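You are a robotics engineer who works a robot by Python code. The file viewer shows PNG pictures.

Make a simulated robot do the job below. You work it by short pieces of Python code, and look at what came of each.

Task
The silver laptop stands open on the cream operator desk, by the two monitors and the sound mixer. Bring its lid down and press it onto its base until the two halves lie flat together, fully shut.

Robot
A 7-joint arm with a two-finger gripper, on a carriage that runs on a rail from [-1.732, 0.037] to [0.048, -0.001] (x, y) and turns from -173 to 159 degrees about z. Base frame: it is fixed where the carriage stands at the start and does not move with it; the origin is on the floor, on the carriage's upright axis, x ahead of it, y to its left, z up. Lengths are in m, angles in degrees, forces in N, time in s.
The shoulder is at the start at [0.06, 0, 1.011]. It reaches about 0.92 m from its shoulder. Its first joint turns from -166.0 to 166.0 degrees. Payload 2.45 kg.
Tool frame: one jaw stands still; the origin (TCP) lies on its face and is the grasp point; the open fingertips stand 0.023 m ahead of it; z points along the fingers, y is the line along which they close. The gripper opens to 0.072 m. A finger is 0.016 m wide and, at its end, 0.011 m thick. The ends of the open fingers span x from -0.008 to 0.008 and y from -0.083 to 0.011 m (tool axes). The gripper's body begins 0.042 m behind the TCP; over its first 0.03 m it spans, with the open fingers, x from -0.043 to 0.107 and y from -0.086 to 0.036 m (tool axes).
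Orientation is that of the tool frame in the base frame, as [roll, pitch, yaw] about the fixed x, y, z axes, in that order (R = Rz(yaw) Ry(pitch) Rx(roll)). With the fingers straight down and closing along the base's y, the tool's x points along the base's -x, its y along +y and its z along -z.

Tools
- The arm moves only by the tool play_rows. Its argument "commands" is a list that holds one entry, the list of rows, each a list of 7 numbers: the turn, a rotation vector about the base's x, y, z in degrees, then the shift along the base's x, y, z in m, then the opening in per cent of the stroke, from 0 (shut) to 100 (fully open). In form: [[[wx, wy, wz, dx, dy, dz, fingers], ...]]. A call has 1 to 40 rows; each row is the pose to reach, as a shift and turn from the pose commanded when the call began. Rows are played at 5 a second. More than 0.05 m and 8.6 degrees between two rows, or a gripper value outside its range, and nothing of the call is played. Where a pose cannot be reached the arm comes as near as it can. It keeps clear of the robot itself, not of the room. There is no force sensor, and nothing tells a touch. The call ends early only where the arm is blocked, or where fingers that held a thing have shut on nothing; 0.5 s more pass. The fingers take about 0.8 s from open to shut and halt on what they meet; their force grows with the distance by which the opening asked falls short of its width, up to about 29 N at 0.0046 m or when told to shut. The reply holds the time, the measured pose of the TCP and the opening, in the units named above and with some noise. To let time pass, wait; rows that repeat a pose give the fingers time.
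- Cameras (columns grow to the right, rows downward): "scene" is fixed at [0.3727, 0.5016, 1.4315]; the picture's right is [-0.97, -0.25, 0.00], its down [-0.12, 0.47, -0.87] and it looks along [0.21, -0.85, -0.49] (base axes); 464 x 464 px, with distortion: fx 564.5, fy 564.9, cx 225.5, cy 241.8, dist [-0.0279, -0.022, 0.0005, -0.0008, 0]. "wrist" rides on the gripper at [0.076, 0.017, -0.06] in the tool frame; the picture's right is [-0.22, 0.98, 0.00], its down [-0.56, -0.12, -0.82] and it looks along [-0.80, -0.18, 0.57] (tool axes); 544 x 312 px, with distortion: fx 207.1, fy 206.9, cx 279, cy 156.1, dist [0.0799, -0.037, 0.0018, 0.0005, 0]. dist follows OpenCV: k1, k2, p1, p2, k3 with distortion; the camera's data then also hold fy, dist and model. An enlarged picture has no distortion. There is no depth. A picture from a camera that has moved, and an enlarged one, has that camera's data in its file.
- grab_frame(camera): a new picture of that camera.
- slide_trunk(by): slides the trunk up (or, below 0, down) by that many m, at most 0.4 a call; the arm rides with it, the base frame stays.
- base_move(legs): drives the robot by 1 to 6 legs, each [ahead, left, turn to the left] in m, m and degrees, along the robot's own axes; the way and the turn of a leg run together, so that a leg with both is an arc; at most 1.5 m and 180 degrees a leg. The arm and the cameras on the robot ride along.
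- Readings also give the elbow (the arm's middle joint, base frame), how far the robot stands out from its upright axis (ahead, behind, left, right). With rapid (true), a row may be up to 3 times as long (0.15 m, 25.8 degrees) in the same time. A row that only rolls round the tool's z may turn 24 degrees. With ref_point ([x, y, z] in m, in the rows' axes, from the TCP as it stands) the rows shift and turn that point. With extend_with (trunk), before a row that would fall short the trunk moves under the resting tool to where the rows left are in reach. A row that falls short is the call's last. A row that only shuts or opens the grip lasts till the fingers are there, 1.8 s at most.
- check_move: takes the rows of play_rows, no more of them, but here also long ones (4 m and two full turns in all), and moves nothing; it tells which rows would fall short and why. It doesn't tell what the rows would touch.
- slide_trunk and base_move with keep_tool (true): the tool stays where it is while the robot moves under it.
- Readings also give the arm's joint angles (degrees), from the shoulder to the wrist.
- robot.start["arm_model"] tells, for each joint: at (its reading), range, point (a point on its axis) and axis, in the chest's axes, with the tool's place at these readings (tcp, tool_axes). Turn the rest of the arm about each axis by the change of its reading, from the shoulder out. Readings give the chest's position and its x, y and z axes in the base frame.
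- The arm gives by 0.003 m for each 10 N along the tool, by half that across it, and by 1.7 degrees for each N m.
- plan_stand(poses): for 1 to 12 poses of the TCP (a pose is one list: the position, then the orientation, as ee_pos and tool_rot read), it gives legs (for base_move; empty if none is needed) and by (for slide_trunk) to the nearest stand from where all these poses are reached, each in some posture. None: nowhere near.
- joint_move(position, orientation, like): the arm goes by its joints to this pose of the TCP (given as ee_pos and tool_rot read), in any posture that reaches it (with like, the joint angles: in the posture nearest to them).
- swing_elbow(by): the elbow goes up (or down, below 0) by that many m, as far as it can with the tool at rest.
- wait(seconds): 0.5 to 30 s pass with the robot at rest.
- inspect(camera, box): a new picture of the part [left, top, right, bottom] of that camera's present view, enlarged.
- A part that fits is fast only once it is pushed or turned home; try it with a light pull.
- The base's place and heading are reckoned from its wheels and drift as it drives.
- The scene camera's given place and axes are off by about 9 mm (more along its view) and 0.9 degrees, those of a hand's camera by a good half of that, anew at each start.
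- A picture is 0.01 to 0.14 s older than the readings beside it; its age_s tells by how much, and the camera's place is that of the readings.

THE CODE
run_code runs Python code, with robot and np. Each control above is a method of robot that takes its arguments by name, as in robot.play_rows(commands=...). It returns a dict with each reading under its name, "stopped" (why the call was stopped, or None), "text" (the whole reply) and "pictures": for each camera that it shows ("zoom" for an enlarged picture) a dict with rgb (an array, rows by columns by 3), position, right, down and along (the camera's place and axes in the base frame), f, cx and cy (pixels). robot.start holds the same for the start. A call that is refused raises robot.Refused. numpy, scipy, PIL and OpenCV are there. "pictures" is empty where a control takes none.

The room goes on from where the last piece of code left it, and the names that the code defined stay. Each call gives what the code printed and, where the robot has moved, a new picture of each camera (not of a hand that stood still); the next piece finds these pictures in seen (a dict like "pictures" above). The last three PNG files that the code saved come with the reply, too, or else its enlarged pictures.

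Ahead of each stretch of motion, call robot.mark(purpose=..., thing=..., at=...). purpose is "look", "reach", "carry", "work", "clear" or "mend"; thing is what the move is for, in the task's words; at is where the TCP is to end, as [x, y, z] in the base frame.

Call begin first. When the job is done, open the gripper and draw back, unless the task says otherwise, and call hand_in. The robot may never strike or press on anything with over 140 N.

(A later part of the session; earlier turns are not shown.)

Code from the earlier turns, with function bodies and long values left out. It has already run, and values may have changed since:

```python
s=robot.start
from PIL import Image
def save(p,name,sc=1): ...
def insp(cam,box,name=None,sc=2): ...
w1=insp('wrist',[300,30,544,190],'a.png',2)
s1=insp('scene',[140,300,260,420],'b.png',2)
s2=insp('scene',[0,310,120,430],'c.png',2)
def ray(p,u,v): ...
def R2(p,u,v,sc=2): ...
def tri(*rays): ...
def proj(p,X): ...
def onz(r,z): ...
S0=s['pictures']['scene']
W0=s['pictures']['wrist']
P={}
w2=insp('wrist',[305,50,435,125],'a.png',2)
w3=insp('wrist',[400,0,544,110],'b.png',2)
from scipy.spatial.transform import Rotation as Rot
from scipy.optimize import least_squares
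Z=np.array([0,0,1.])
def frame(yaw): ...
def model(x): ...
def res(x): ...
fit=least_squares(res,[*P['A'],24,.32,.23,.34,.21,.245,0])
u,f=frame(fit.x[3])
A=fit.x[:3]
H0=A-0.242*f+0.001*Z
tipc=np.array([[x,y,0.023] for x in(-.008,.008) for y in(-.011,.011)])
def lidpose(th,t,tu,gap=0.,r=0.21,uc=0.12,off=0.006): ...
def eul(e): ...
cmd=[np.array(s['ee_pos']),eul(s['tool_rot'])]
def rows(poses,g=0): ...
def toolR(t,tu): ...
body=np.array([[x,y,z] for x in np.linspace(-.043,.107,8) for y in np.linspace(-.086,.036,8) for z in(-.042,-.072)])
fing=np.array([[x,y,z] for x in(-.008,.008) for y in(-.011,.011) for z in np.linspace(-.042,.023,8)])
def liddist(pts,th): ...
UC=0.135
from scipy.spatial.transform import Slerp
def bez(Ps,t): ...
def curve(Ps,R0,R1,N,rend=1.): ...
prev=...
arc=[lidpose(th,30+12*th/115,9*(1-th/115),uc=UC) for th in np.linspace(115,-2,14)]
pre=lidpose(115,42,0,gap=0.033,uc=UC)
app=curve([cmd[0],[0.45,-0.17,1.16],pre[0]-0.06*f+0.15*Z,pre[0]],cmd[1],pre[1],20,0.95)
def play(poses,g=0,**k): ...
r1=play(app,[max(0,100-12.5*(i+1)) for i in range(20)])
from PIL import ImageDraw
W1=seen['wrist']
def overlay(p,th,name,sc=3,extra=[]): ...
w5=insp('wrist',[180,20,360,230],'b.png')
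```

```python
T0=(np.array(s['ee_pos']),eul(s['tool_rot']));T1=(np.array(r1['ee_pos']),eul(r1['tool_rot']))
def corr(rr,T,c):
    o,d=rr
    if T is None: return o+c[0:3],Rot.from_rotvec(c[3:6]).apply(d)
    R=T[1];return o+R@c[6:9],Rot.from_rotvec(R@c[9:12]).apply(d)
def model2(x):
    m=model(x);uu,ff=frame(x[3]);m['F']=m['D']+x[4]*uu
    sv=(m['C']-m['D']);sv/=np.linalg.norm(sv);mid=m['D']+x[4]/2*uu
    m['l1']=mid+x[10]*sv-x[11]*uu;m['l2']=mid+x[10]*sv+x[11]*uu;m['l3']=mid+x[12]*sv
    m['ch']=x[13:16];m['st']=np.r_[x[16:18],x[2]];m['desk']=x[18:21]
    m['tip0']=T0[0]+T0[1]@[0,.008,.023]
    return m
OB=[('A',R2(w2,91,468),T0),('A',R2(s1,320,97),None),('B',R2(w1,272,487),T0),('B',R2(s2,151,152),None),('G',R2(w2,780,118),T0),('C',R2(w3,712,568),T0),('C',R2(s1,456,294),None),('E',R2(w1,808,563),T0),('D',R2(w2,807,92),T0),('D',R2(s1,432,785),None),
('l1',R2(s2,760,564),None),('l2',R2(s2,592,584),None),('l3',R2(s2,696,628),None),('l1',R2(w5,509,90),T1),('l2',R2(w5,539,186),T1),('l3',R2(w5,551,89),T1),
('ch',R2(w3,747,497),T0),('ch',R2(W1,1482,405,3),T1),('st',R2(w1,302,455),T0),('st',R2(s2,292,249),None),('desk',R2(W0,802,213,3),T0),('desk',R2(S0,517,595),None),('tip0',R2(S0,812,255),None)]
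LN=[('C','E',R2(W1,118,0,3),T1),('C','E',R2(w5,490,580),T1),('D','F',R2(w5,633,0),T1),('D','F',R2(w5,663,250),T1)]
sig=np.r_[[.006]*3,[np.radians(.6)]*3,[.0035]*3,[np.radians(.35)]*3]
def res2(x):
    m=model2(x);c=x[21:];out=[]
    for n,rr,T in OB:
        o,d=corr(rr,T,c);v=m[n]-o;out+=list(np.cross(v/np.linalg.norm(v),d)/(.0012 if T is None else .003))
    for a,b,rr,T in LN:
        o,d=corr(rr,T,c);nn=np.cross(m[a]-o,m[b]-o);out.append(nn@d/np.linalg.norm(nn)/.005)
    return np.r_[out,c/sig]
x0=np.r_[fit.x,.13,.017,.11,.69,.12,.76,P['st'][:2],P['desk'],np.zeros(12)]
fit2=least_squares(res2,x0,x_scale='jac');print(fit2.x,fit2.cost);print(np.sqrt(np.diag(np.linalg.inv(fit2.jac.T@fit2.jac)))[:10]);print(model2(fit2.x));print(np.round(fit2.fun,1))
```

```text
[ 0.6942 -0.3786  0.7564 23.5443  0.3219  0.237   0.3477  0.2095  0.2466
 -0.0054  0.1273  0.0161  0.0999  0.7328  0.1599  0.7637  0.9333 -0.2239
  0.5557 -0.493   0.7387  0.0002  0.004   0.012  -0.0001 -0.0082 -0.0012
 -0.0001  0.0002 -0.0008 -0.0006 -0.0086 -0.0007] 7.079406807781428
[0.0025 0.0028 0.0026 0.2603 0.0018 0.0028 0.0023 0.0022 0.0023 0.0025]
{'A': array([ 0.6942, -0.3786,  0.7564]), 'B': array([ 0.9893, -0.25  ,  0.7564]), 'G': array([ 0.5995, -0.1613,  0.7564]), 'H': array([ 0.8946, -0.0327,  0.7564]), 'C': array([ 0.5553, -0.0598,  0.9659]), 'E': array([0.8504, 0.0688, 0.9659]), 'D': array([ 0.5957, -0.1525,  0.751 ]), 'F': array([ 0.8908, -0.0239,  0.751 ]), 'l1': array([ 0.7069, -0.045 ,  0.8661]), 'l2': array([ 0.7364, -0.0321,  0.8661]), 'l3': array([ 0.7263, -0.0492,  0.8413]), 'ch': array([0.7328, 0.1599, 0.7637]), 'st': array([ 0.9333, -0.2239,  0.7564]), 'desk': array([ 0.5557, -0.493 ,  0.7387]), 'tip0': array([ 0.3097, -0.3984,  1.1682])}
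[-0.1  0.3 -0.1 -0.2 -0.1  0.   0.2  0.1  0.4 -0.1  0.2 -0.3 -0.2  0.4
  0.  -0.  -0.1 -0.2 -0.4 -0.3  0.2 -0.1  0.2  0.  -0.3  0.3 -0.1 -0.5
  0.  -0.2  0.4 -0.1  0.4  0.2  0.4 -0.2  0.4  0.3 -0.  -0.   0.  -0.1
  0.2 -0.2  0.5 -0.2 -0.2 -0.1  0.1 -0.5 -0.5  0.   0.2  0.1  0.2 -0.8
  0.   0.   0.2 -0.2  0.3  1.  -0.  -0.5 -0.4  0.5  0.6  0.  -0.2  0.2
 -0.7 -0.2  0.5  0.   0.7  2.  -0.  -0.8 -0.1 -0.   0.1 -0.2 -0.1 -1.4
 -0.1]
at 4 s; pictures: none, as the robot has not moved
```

```python
u,f=frame(fit2.x[3]);A=fit2.x[:3].copy();H0=A-0.244*f+0.001*Z;cal=fit2.x[21:]
m=model2(fit2.x);v=m['C']-H0;print(np.degrees(np.arctan2(v[2],v@f)),np.linalg.norm(v))
uc0=(cmd[0]-H0)@u;print(uc0)
def arcpose(th,gap=0.):
    k=np.clip(th/115,0,1)
    return lidpose(th,30+12*k,9*(1-k),gap=gap,uc=0.133,r=0.209)
print(cmd[0],arcpose(115,.033)[0])
ps=[arcpose(115,g) for g in(.026,.017,.008,0)]+[arcpose(t) for t in(112.5,110,107.5,105.5,104)]
robot.mark(purpose='work',thing='lid of the silver laptop',at=[float(x) for x in ps[-1][0]])
r2=play(ps)
s3=insp('scene',[140,300,260,420],'b.png',2)
s4=insp('scene',[0,310,120,430],'c.png',2)
```

```text
116.43874104702218 0.2328649268372151
0.1319673480020196
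[0.6578 0.0353 0.9349] [0.6593 0.0345 0.943 ]
time_s: 6.8
ee_pos: [0.6855, -0.0251, 0.9737]
tool_rot: [-139.2, 0.9, -156.5]
grip_width: 0.0
joint angles: [10.3, 46.2, 30.6, 85.9, -94.2, 78.5, 5.6]
elbow: [0.3773, -0.0356, 1.2692]
joints allow a turn about the tool's z of: [170.0, -170.0]
trunk travel left (down, up): [-0.494, 0.096]
robot x, y, heading: [0.0022, -0.0019, 0.2]
stands out: [0.716, 1.945, 0.22, 0.218]
chest position: [0.0016, -0.0002, 1.0097]
chest axes: [[1.0, 0.0, 0.0], [0.0, 1.0, -0.0002], [0.0, 0.0002, 1.0]]
stopped None
err [-0.0006  0.0025 -0.    ] [ 0.0635 -0.0151 -0.0435]
[140, 300, 260, 420] {'position': array([0.3727, 0.5016, 1.4315]), 'right': array([-0.9695, -0.2452,  0.    ]), 'down': array([-0.1199,  0.4742, -0.8722]), 'along': array([ 0.2139, -0.8456, -0.4891]), 'f': 2175.2, 'cx': 330.3, 'cy': -224.2, 'age_s': 0.024} (464, 464, 3)
[0, 310, 120, 430] {'position': array([0.3727, 0.5016, 1.4315]), 'right': array([-0.9695, -0.2452,  0.    ]), 'down': array([-0.1199,  0.4742, -0.8722]), 'along': array([ 0.2139, -0.8456, -0.4891]), 'f': 2152.2, 'cx': 866.5, 'cy': -259.3, 'age_s': 0.024} (464, 464, 3)
at 7 s; pictures: scene, wrist, b.png, c.png
```

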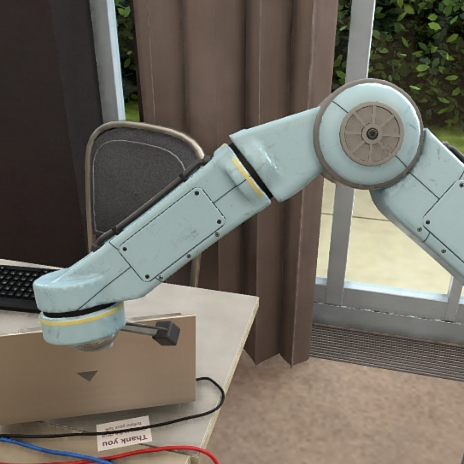

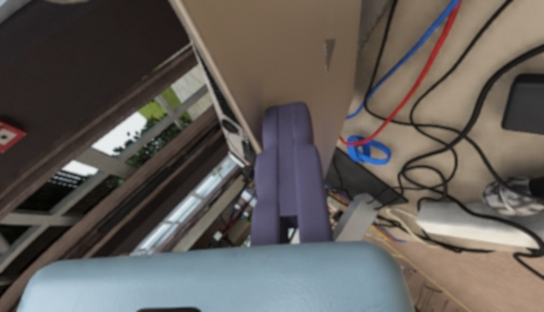

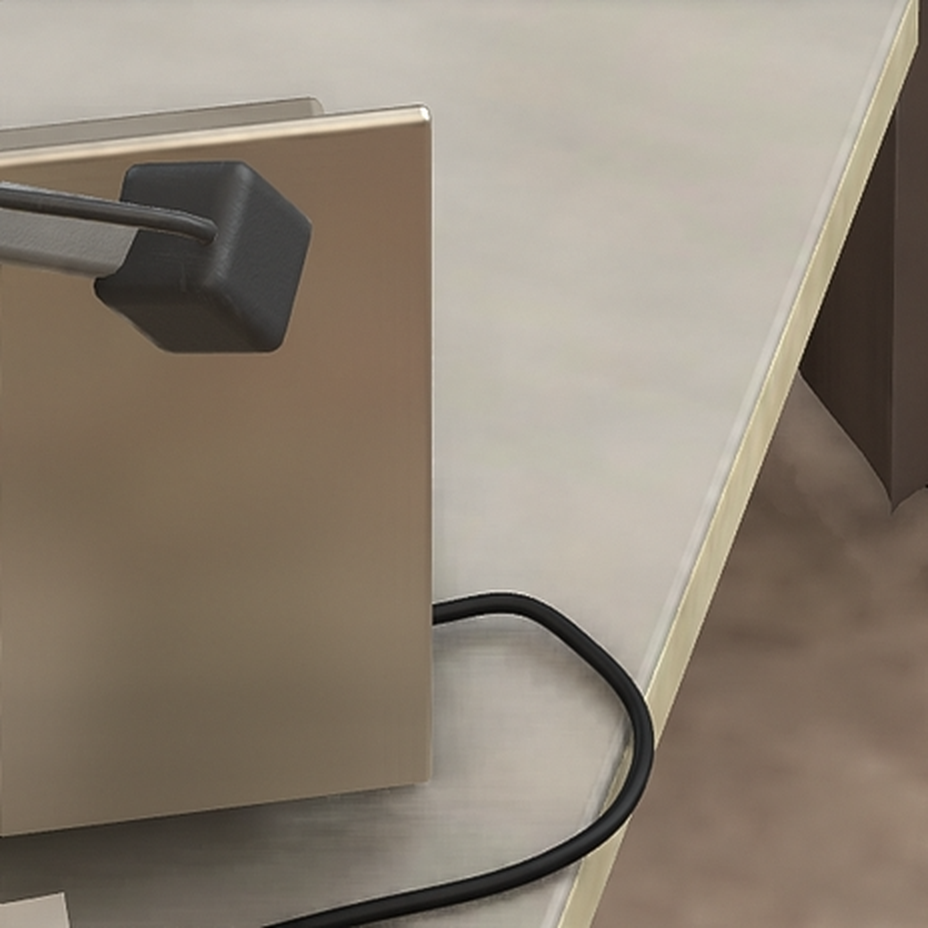

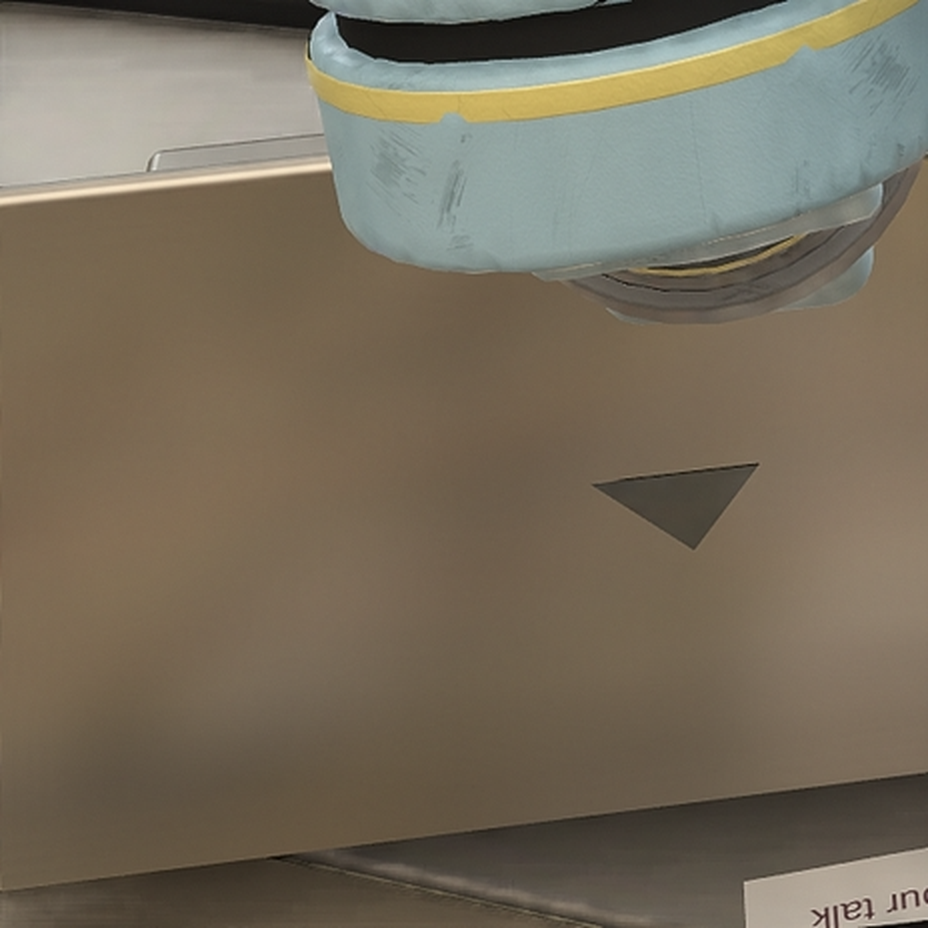

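```python
def sideplane(rr,T=None,uu=0.):
    o,d=corr(rr,T,cal);X=o+d*(((H0-o)@u+uu)/(d@u));v=X-H0
    return v@f,v[2],np.degrees(np.arctan2(v[2],v@f)),np.hypot(v@f,v[2])
print('C now',sideplane(R2(s3,431,113)),'C before',sideplane(R2(s1,456,294)))
N=28
v=np.minimum(1,np.minimum((np.arange(N)+.8)/3,(N-np.arange(N)-.2)/5));ths=104-(104-7)*np.cumsum(v)/v.sum()
ps=[arcpose(t) for t in ths]
robot.mark(purpose='work',thing='lid of the silver laptop',at=[float(x) for x in ps[-1][0]])
r3=play(ps)
s5=insp('scene',[140,290,260,410],'a.png',2)
s6=insp('scene',[0,270,160,430],'b.png',2)
w6=insp('wrist',[100,0,444,240],'c.png',2)
```

```text
C now (np.float64(-0.06843346190723061), np.float64(0.22187962502931524), np.float64(107.14112677745922), np.float64(0.2321932529419361)) C before (np.float64(-0.1008232441353637), np.float64(0.20678349995733214), np.float64(115.99287993502986), np.float64(0.23005378156549205))
time_s: 12.8
ee_pos: [0.7908, -0.2799, 0.8139]
tool_rot: [-149.3, 8.2, -156.4]
grip_width: 0.0
joint angles: [28.2, 77.5, 35.5, 44.3, -85.9, 58.3, -21.4]
elbow: [0.4268, -0.1716, 1.0666]
joints allow a turn about the tool's z of: [190.0, -150.0]
trunk travel left (down, up): [-0.494, 0.096]
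robot x, y, heading: [0.0022, -0.0019, 0.2]
stands out: [0.82, 1.944, 0.22, 0.335]
chest position: [0.0015, -0.0003, 1.0104]
chest axes: [[1.0, 0.0, 0.0001], [0.0, 1.0, -0.0001], [-0.0001, 0.0001, 1.0]]
stopped None
err [-0.0028  0.0011  0.0001] [-0.0732  0.2432  0.0601]
[140, 290, 260, 410] {'position': array([0.3727, 0.5016, 1.4315]), 'right': array([-0.9695, -0.2452,  0.    ]), 'down': array([-0.1199,  0.4742, -0.8722]), 'along': array([ 0.2139, -0.8456, -0.4891]), 'f': 2175.2, 'cx': 330.4, 'cy': -185.5, 'age_s': 0.026} (464, 464, 3)
[0, 270, 160, 430] {'position': array([0.3727, 0.5016, 1.4315]), 'right': array([-0.9695, -0.2452,  0.    ]), 'down': array([-0.1199,  0.4742, -0.8722]), 'along': array([ 0.2139, -0.8456, -0.4891]), 'f': 1619.0, 'cx': 651.8, 'cy': -80.3, 'age_s': 0.026} (464, 464, 3)
[100, 0, 444, 240] {'position': array([ 0.6984, -0.2717,  0.8441]), 'right': array([-0.0745,  0.8843, -0.4609]), 'down': array([0.2817, 0.462 , 0.841 ]), 'along': array([ 0.9567, -0.0672, -0.2835]), 'f': 276.7, 'cx': 280.8, 'cy': 202.9, 'age_s': 0.019} (314, 544, 3)
at 13 s; pictures: scene, wrist, a.png, b.png, c.png
```

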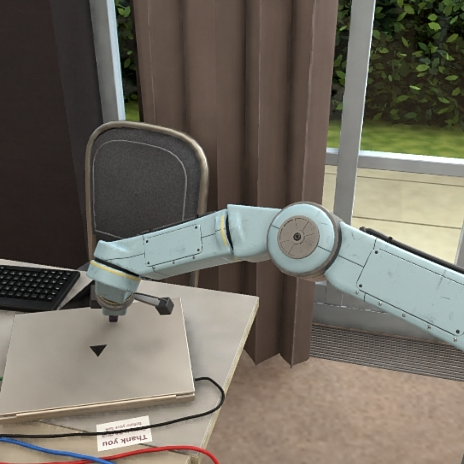

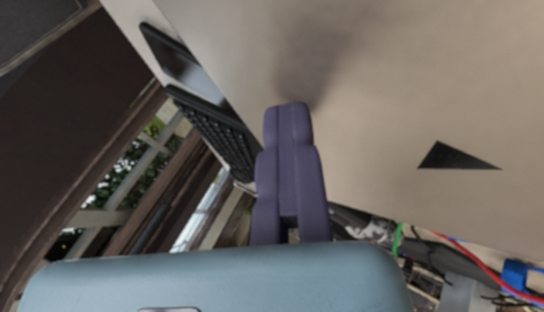

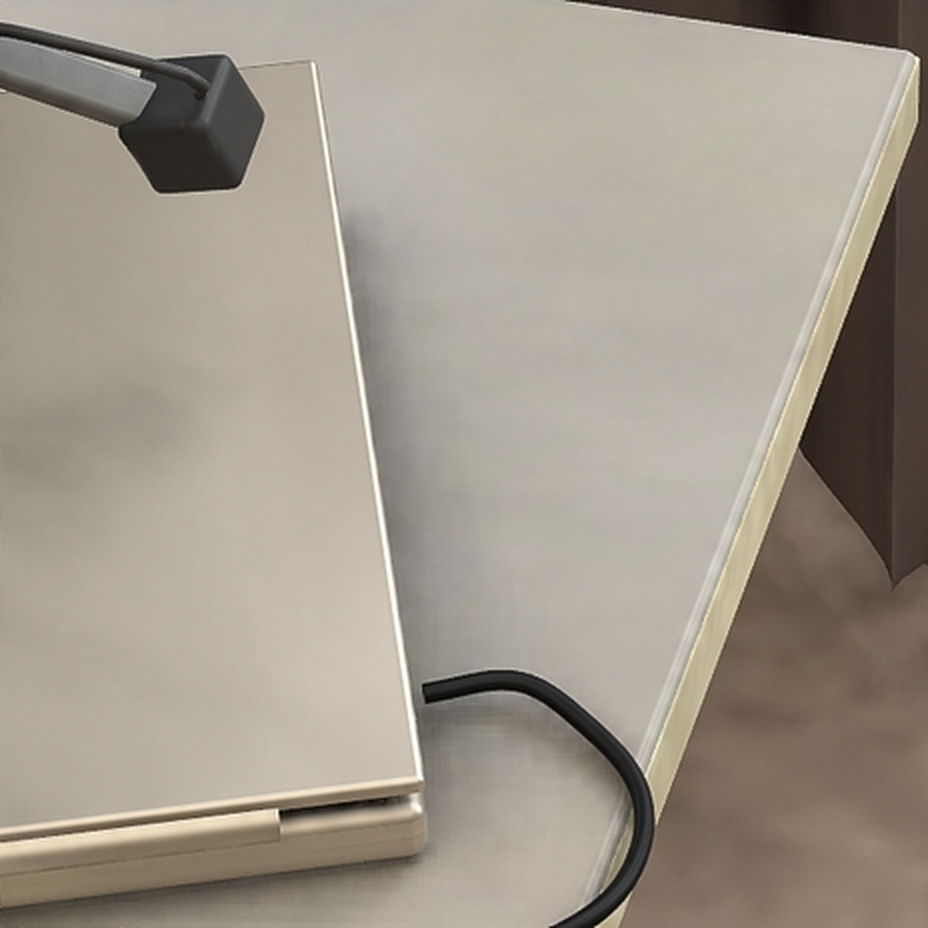

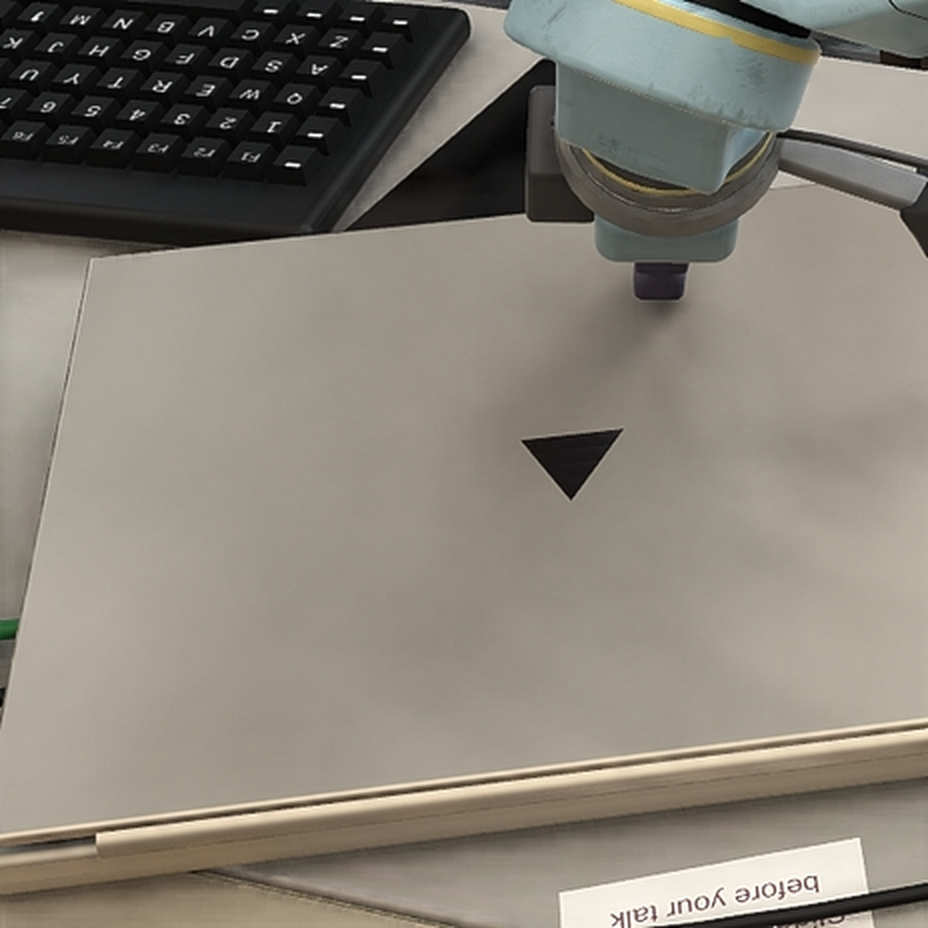

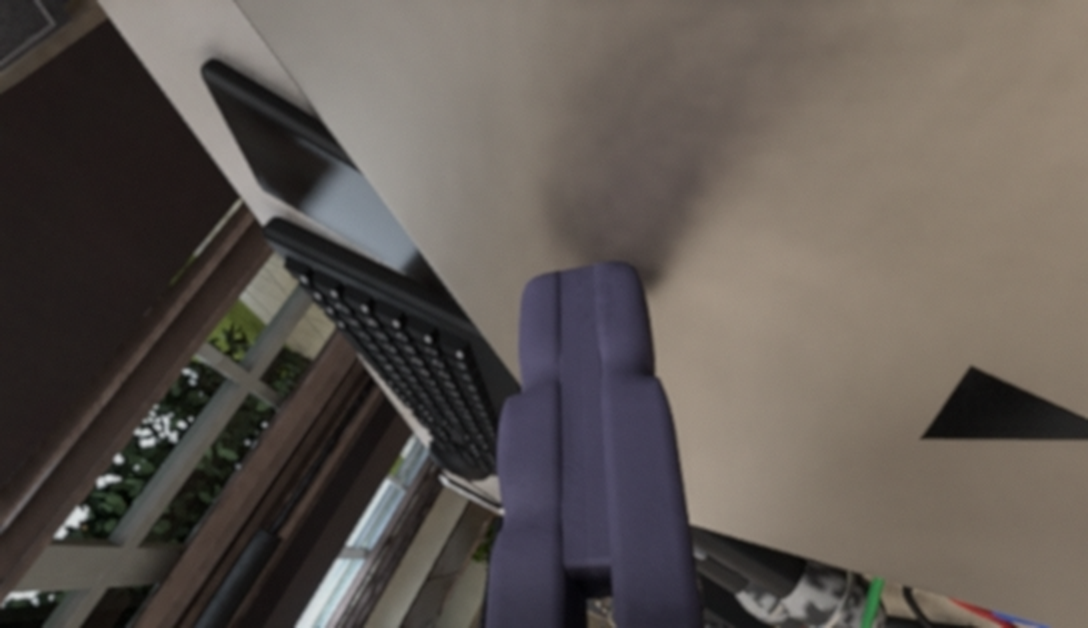

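```python
def frontplane(rr,T=None,back=0.):
    o,d=corr(rr,T,cal);X=o+d*(((A-back*f-o)@f)/(d@f));v=X-A
    return np.array([v@u,v[2]])
print('base corners',frontplane(R2(s1,316,97)),frontplane(R2(s2,156,151)))
print('lid corners',frontplane(R2(s5,313,61)),frontplane(R2(s6,91,258)))
print('rear: lid top, base top, base bottom',frontplane(R2(s5,419,779),back=.237),frontplane(R2(s5,419,802),back=.237),frontplane(R2(s5,419,855),back=.237))
T3=(np.array(r3['ee_pos']),eul(r3['tool_rot']))
tp=T3[0]+tipc@T3[1].T;print((tp-A)@np.column_stack([u,f,Z]))
for a,b in(((624,429),(971,365)),((521,440),(920,438))):
    X,e=tri(corr(R2(s6,*a),None,cal),corr(R2(w6,*b),T3,cal));print((X-A)@np.column_stack([u,f,Z]),e)
print(arcpose(0)[0],cmd[0])
```

```text
base corners [0.0011 0.0005] [0.32   0.0002]
lid corners [0.0002 0.0368] [0.3221 0.0364]
rear: lid top, base top, base bottom [0.0009 0.0106] [0.0012 0.0039] [ 0.0017 -0.0116]
[[ 0.1379 -0.0307  0.0447]
 [ 0.1395 -0.0496  0.0335]
 [ 0.1221 -0.0307  0.0424]
 [ 0.1236 -0.0496  0.0313]]
[ 0.1437 -0.1109  0.026 ] [0.0016, 0.0016]
[ 0.1758 -0.1109  0.0259] [0.0017, 0.0017]
[ 0.7947 -0.284   0.7897] [ 0.7936 -0.281   0.8138]
at 13 s; pictures: none, as the robot has not moved
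```

```python
ps=[arcpose(t) for t in(6.2,4.9,3.6,2.4,1.4,0.6)]
p0,R0=ps[-1]
ps+=[(p0-Z*d,R0) for d in(.0025,.0045,.006)]
robot.mark(purpose='work',thing='lid of the silver laptop',at=[float(x) for x in ps[-1][0]])
r4=play(ps)
s7=insp('scene',[140,290,260,410],'a.png',2)
s8=insp('scene',[0,270,160,430],'b.png',2)
w7=insp('wrist',[100,0,444,240],'c.png',2)
T4=(np.array(r4['ee_pos']),eul(r4['tool_rot']))
tp=T4[0]+tipc@T4[1].T;print((tp-A)@np.column_stack([u,f,Z]))
```

```text
time_s: 14.8
ee_pos: [0.7921, -0.2833, 0.7888]
tool_rot: [-149.6, 9.1, -156.4]
grip_width: 0.0
joint angles: [28.0, 80.0, 35.1, 42.8, -85.6, 56.0, -20.3]
elbow: [0.4299, -0.1728, 1.0498]
joints allow a turn about the tool's z of: [190.0, -150.0]
trunk travel left (down, up): [-0.494, 0.096]
robot x, y, heading: [0.0022, -0.0019, 0.2]
stands out: [0.82, 1.944, 0.22, 0.339]
chest position: [0.0011, -0.0002, 1.0105]
chest axes: [[1.0, 0.0, 0.0005], [0.0, 1.0, -0.0002], [-0.0005, 0.0002, 1.0]]
stopped None
err [-0.0026  0.0006  0.003 ] [-0.2466 -0.2679  0.0028]
[140, 290, 260, 410] {'position': array([0.3727, 0.5016, 1.4315]), 'right': array([-0.9695, -0.2452,  0.    ]), 'down': array([-0.1199,  0.4742, -0.8722]), 'along': array([ 0.2139, -0.8456, -0.4891]), 'f': 2175.2, 'cx': 330.4, 'cy': -185.5, 'age_s': 0.048} (464, 464, 3)
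[0, 270, 160, 430] {'position': array([0.3727, 0.5016, 1.4315]), 'right': array([-0.9695, -0.2452,  0.    ]), 'down': array([-0.1199,  0.4742, -0.8722]), 'along': array([ 0.2139, -0.8456, -0.4891]), 'f': 1619.0, 'cx': 651.8, 'cy': -80.3, 'age_s': 0.048} (464, 464, 3)
[100, 0, 444, 240] {'position': array([ 0.6991, -0.2753,  0.8191]), 'right': array([-0.0677,  0.8878, -0.4553]), 'down': array([0.2728, 0.4554, 0.8475]), 'along': array([ 0.9597, -0.0668, -0.273 ]), 'f': 276.7, 'cx': 280.8, 'cy': 202.9, 'age_s': 0.041} (314, 544, 3)
[[ 0.1379 -0.0271  0.0196]
 [ 0.1397 -0.0461  0.0086]
 [ 0.1222 -0.0271  0.0171]
 [ 0.1239 -0.0461  0.0061]]
at 15 s; pictures: scene, wrist, a.png, b.png, c.png
```

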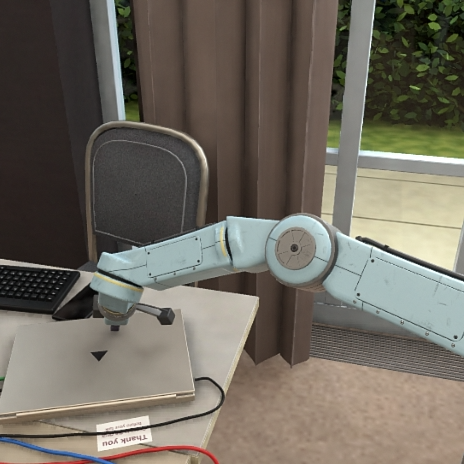

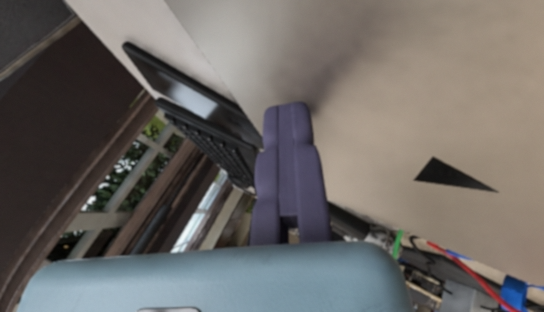

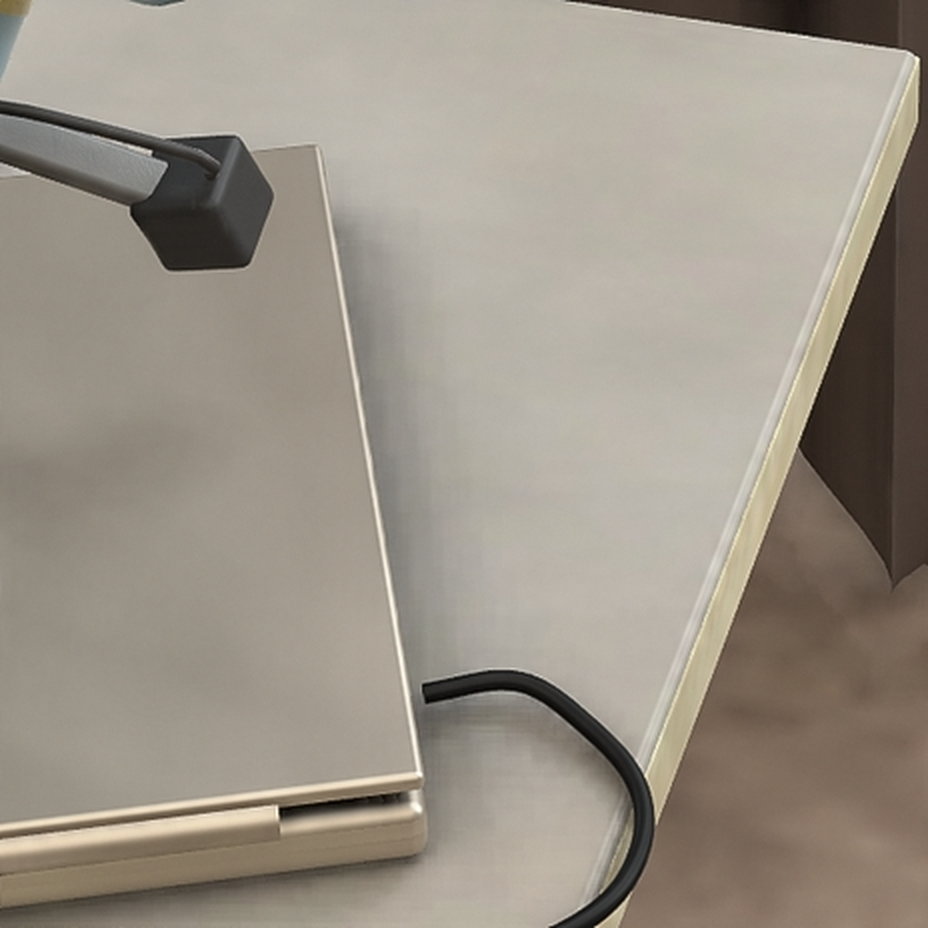

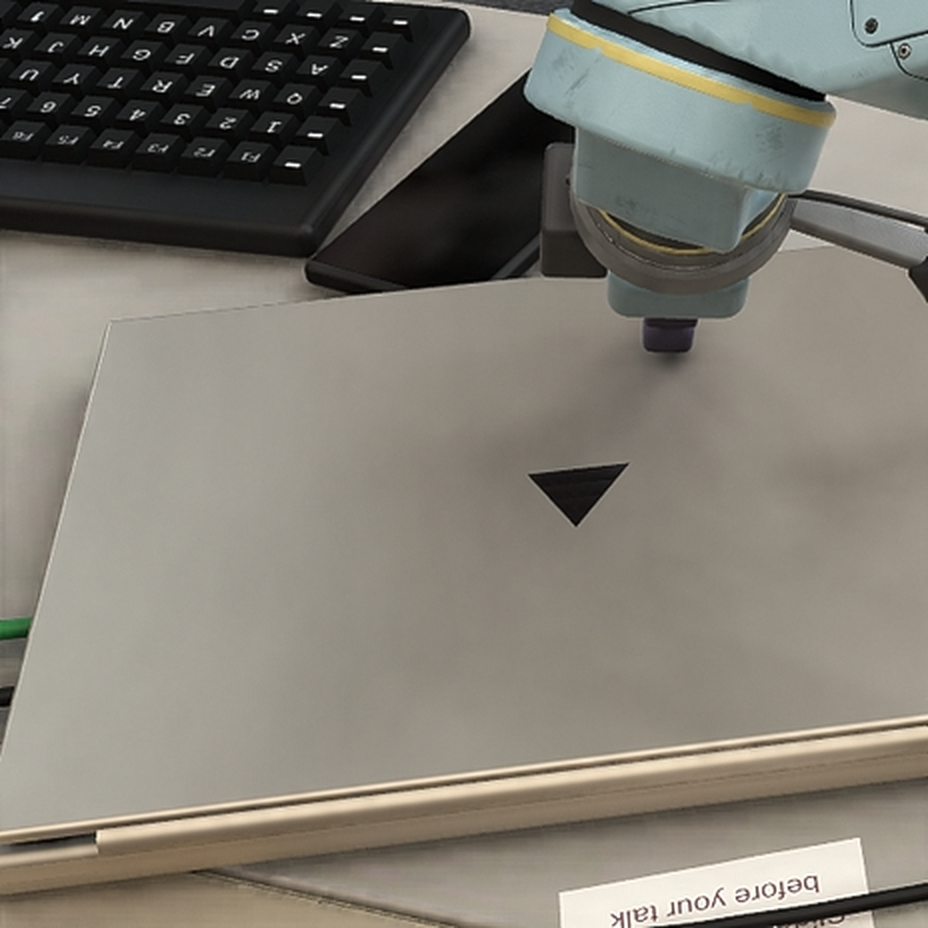

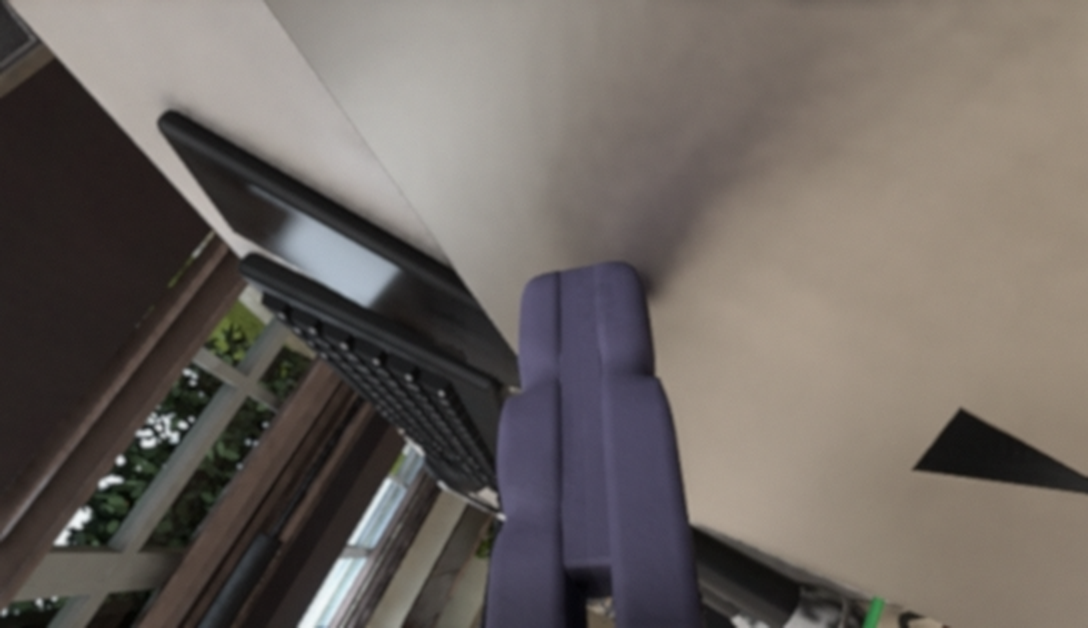

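```python
print('lid corners',frontplane(R2(s7,317,144)),frontplane(R2(s8,109,322)))
print('rear: lid top, base top, base bottom',frontplane(R2(s7,419,774),back=.237),frontplane(R2(s7,419,802),back=.237),frontplane(R2(s7,419,855),back=.237))
print('rear far lid edge',frontplane(R2(s8,0,830),back=.237))
s9=insp('scene',[160,360,220,420],'a.png',2)
s10=insp('scene',[155,295,215,355],'b.png',2)
```

```text
lid corners [0.0004 0.0103] [0.3211 0.0094]
rear: lid top, base top, base bottom [0.0009 0.0121] [0.0012 0.0039] [ 0.0017 -0.0116]
rear far lid edge [0.3144 0.0124]
[160, 360, 220, 420] {'position': array([0.3727, 0.5016, 1.4315]), 'right': array([-0.9695, -0.2452,  0.    ]), 'down': array([-0.1199,  0.4742, -0.8722]), 'along': array([ 0.2139, -0.8456, -0.4891]), 'f': 4338.1, 'cx': 505.1, 'cy': -908.4, 'age_s': 0.048} (464, 464, 3)
[155, 295, 215, 355] {'position': array([0.3727, 0.5016, 1.4315]), 'right': array([-0.9695, -0.2452,  0.    ]), 'down': array([-0.1199,  0.4742, -0.8722]), 'along': array([ 0.2139, -0.8456, -0.4891]), 'f': 4356.6, 'cx': 544.5, 'cy': -410.2, 'age_s': 0.048} (464, 464, 3)
at 15 s; pictures: a.png, b.png
```

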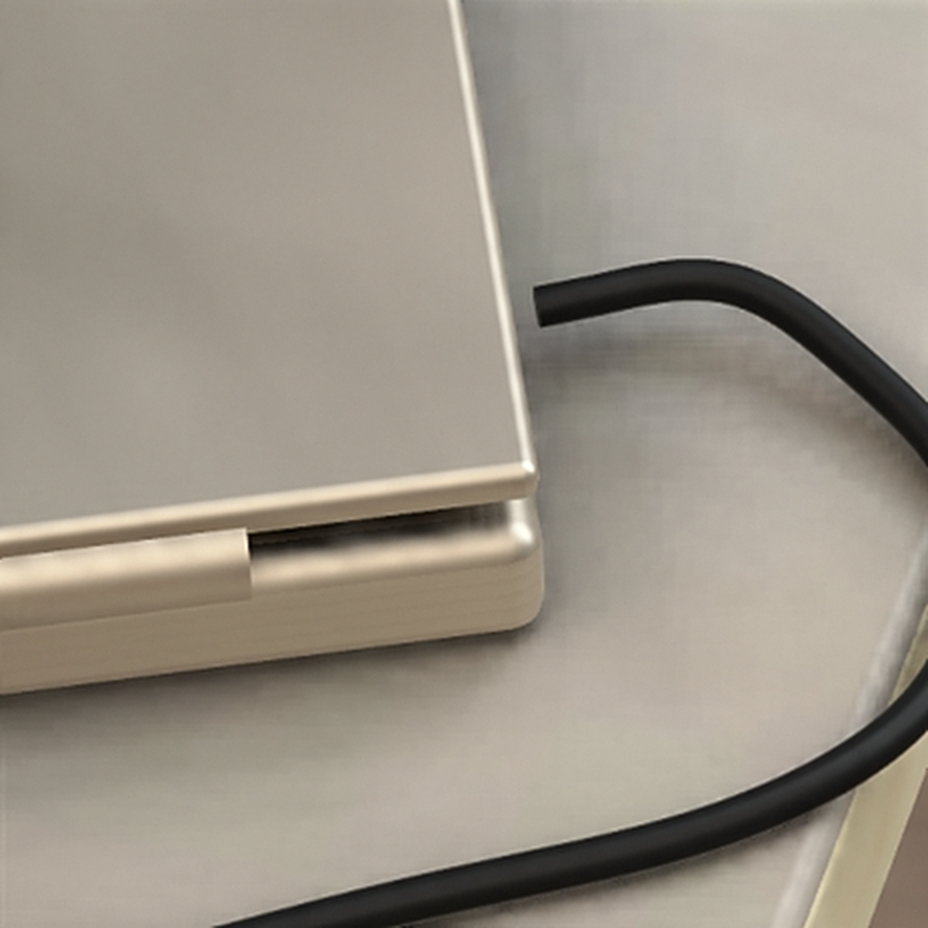

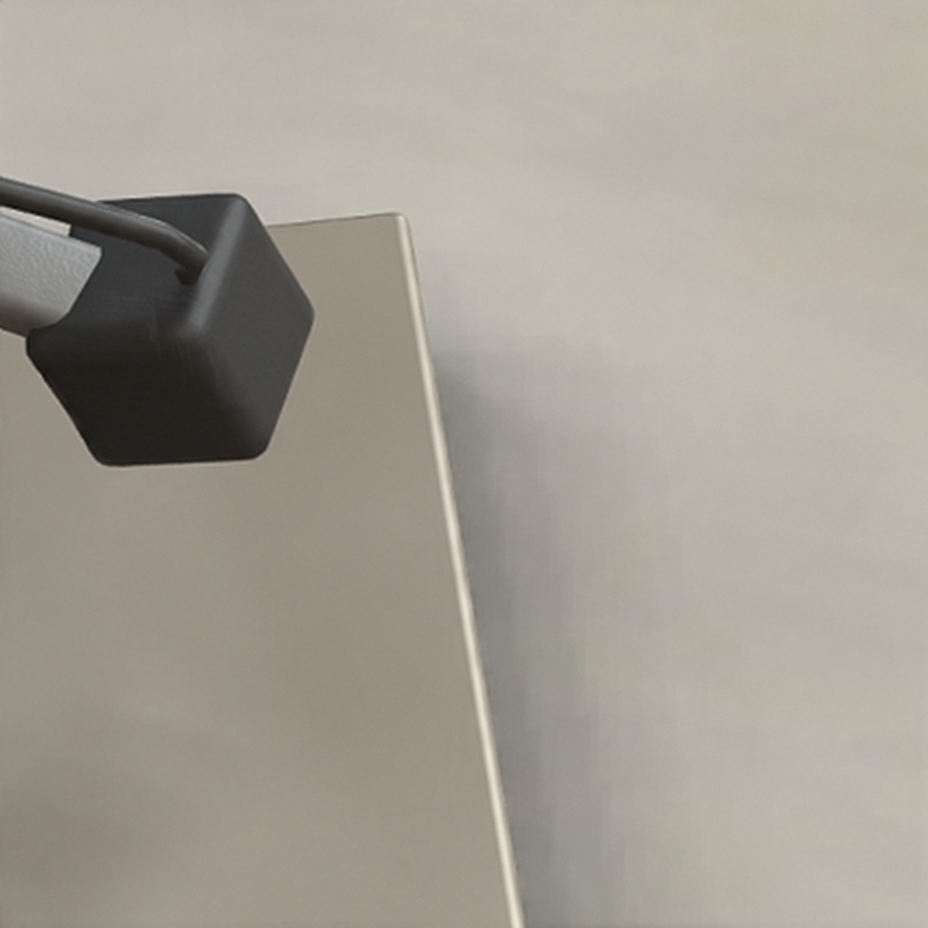

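```python
p0,R0=cmd[0].copy(),cmd[1].copy()
ps=[(p0-Z*d,R0) for d in(.0015,.003,.004)]
robot.mark(purpose='work',thing='lid of the silver laptop',at=[float(x) for x in ps[-1][0]])
r5=play(ps)
s11=insp('scene',[155,295,215,355],'b.png',2)
s12=insp('scene',[0,270,160,430],'c.png',2)
def edge(p,cols,r0,r1):
    g=p['rgb'].astype(float).mean(2)[r0:r1,cols[0]:cols[1]].mean(1);d=-np.diff(g);i=d.argmax();w=np.maximum(d[i-2:i+3],0)
    return r0+.5+(w*np.arange(i-2,i+3)).sum()/w.sum()
print(edge(s10,(175,190),90,130),edge(s11,(175,190),90,130))
```

```text
time_s: 15.5
ee_pos: [0.7928, -0.2821, 0.7877]
tool_rot: [-149.7, 8.9, -156.5]
grip_width: 0.0
joint angles: [27.9, 80.3, 35.1, 42.1, -85.4, 56.2, -20.8]
elbow: [0.4288, -0.1686, 1.0514]
joints allow a turn about the tool's z of: [190.0, -150.0]
trunk travel left (down, up): [-0.494, 0.096]
robot x, y, heading: [0.0021, -0.0019, 0.2]
stands out: [0.82, 1.944, 0.22, 0.339]
chest position: [-0.0012, 0.0013, 1.0112]
chest axes: [[1.0, 0.0, 0.0011], [0.0, 1.0, -0.0005], [-0.0011, 0.0005, 1.0]]
stopped None
err [-0.0019  0.0018  0.0059] [-0.2362 -0.045  -0.0811]
[155, 295, 215, 355] {'position': array([0.3727, 0.5016, 1.4315]), 'right': array([-0.9695, -0.2452,  0.    ]), 'down': array([-0.1199,  0.4742, -0.8722]), 'along': array([ 0.2139, -0.8456, -0.4891]), 'f': 4356.6, 'cx': 544.5, 'cy': -410.2, 'age_s': 0.034} (464, 464, 3)
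[0, 270, 160, 430] {'position': array([0.3727, 0.5016, 1.4315]), 'right': array([-0.9695, -0.2452,  0.    ]), 'down': array([-0.1199,  0.4742, -0.8722]), 'along': array([ 0.2139, -0.8456, -0.4891]), 'f': 1619.0, 'cx': 651.8, 'cy': -80.3, 'age_s': 0.034} (464, 464, 3)
107.10339384372534 107.10165484633569
at 16 s; pictures: scene, wrist, b.png, c.png
```

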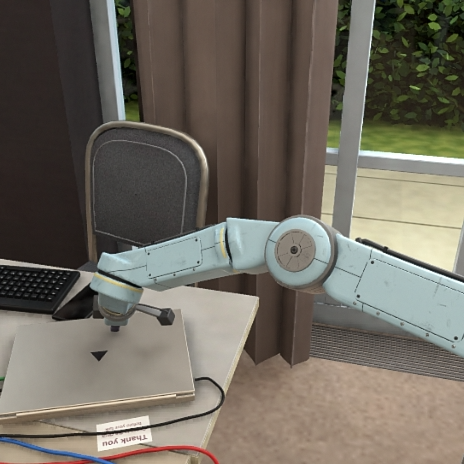

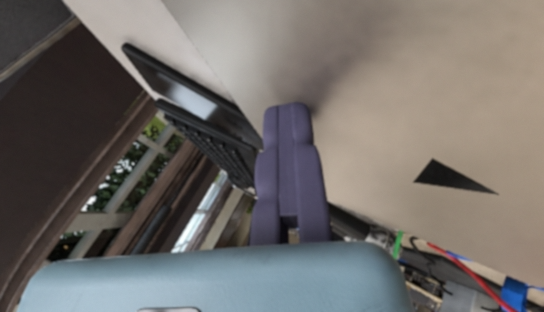

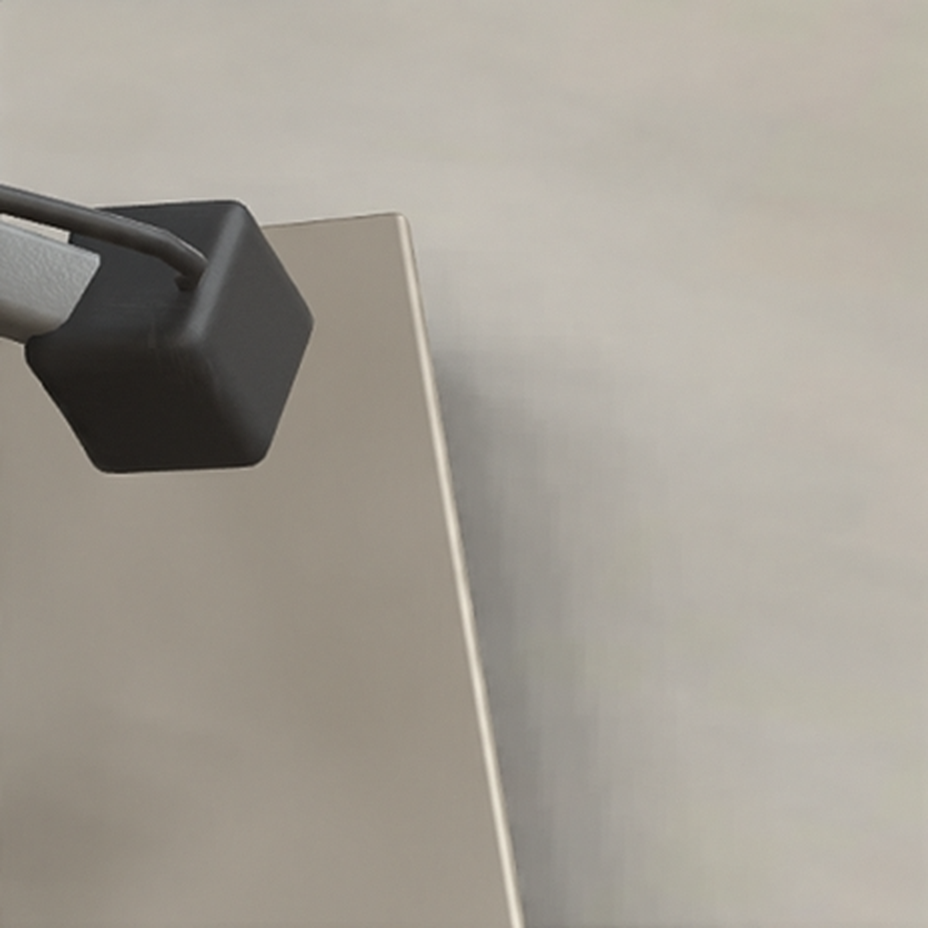

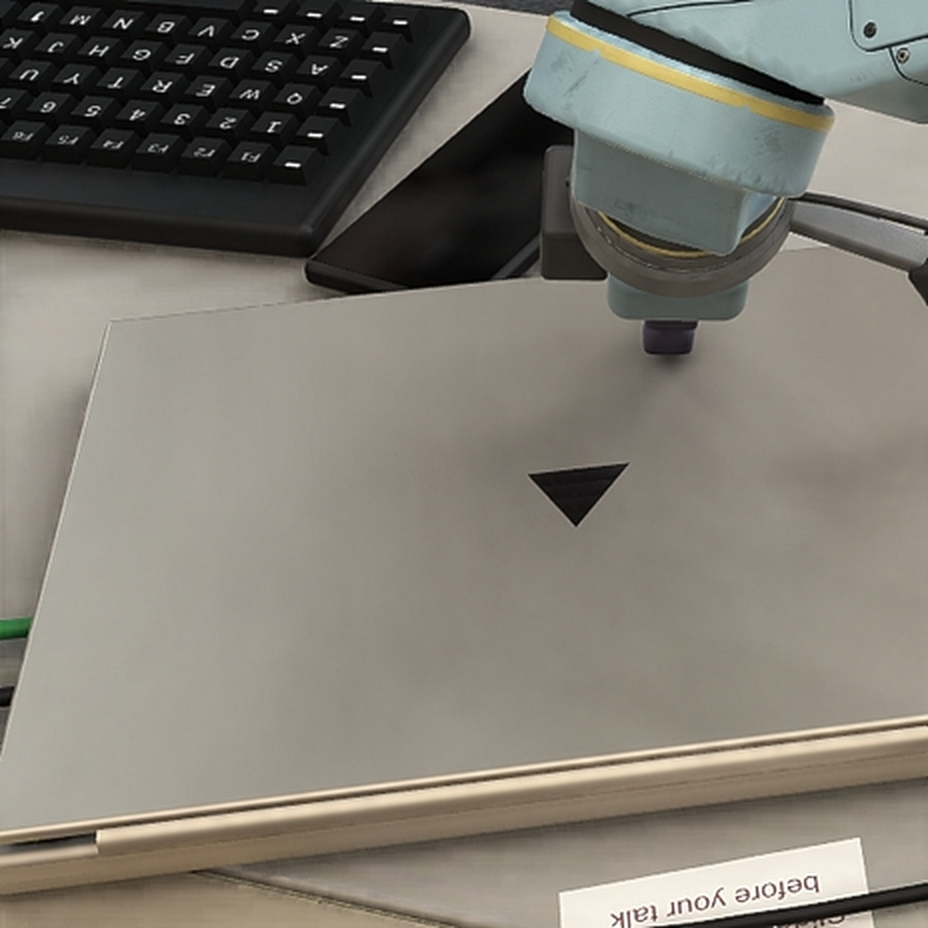

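```python
pe=A-0.11*u-0.07*f+0.15*Z
ps=curve([cmd[0],cmd[0]+0.09*Z,pe+0.10*u-0.01*Z,pe],cmd[1],toolR(15,3),12)
print(robot.check_move(commands=[rows(ps)])['text'])
robot.mark(purpose='clear',thing='silver laptop',at=[float(x) for x in pe])
r6=play(ps,[0,0,15,35,55,75,95,100,100,100,100,100])
s13=insp('scene',[155,295,215,355])
print(edge(s11,(175,190),90,130),edge(s13,(175,190),80,130))
Wn=robot.grab_frame(camera='wrist')['pictures']['wrist']
a,b=proj(Wn,A),proj(Wn,A-.237*f);print(a,b)
w8=insp('wrist',[int(max(0,min(a[0],b[0])-25)),int(max(0,min(a[1],b[1])-40)),int(min(544,max(a[0],b[0])+25)),int(max(a[1],b[1])+40)],'a.png',3)
s14=insp('scene',[0,230,234,464],'b.png',2)
```

```text
every row is in reach
time_s: 18.3
ee_pos: [0.5648, -0.3572, 0.9069]
tool_rot: [-164.8, 2.9, -156.5]
grip_width: 0.0719
joint angles: [60.7, 52.9, 46.0, 89.0, -74.9, 57.5, -30.2]
elbow: [0.253, -0.285, 1.2351]
joints allow a turn about the tool's z of: [310.0, -140.0]
trunk travel left (down, up): [-0.494, 0.096]
robot x, y, heading: [0.0022, -0.0019, 0.2]
stands out: [0.607, 1.945, 0.219, 0.439]
chest position: [0.0001, 0.0005, 1.0121]
chest axes: [[1.0, 0.0, 0.0], [0.0, 1.0, 0.0001], [0.0, -0.0001, 1.0]]
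stopped None
err [-0.0006  0.0011  0.0005] [-0.223   0.012  -0.0546]
[155, 295, 215, 355] {'position': array([0.3727, 0.5016, 1.4315]), 'right': array([-0.9695, -0.2452,  0.    ]), 'down': array([-0.1199,  0.4742, -0.8722]), 'along': array([ 0.2139, -0.8456, -0.4891]), 'f': 4356.6, 'cx': 544.5, 'cy': -410.2, 'age_s': 0.042} (464, 464, 3)
107.10165484633569 107.05478955007257
[274.5016  97.3273] [505.2951  95.7157]
[249, 55, 530, 137] {'position': array([ 0.4779, -0.359 ,  0.9557]), 'right': array([-0.1652,  0.956 , -0.2423]), 'down': array([0.4388, 0.2912, 0.85  ]), 'along': array([ 0.8833,  0.0341, -0.4676]), 'f': 412.7, 'cx': 59.7, 'cy': 274.9, 'age_s': 0.035} (314, 544, 3)
[0, 230, 234, 464] {'position': array([0.3727, 0.5016, 1.4315]), 'right': array([-0.9695, -0.2452,  0.    ]), 'down': array([-0.1199,  0.4742, -0.8722]), 'along': array([ 0.2139, -0.8456, -0.4891]), 'f': 1108.5, 'cx': 446.9, 'cy': 23.4, 'age_s': 0.042} (464, 464, 3)
at 18 s; pictures: scene, wrist, a.png, b.png
```

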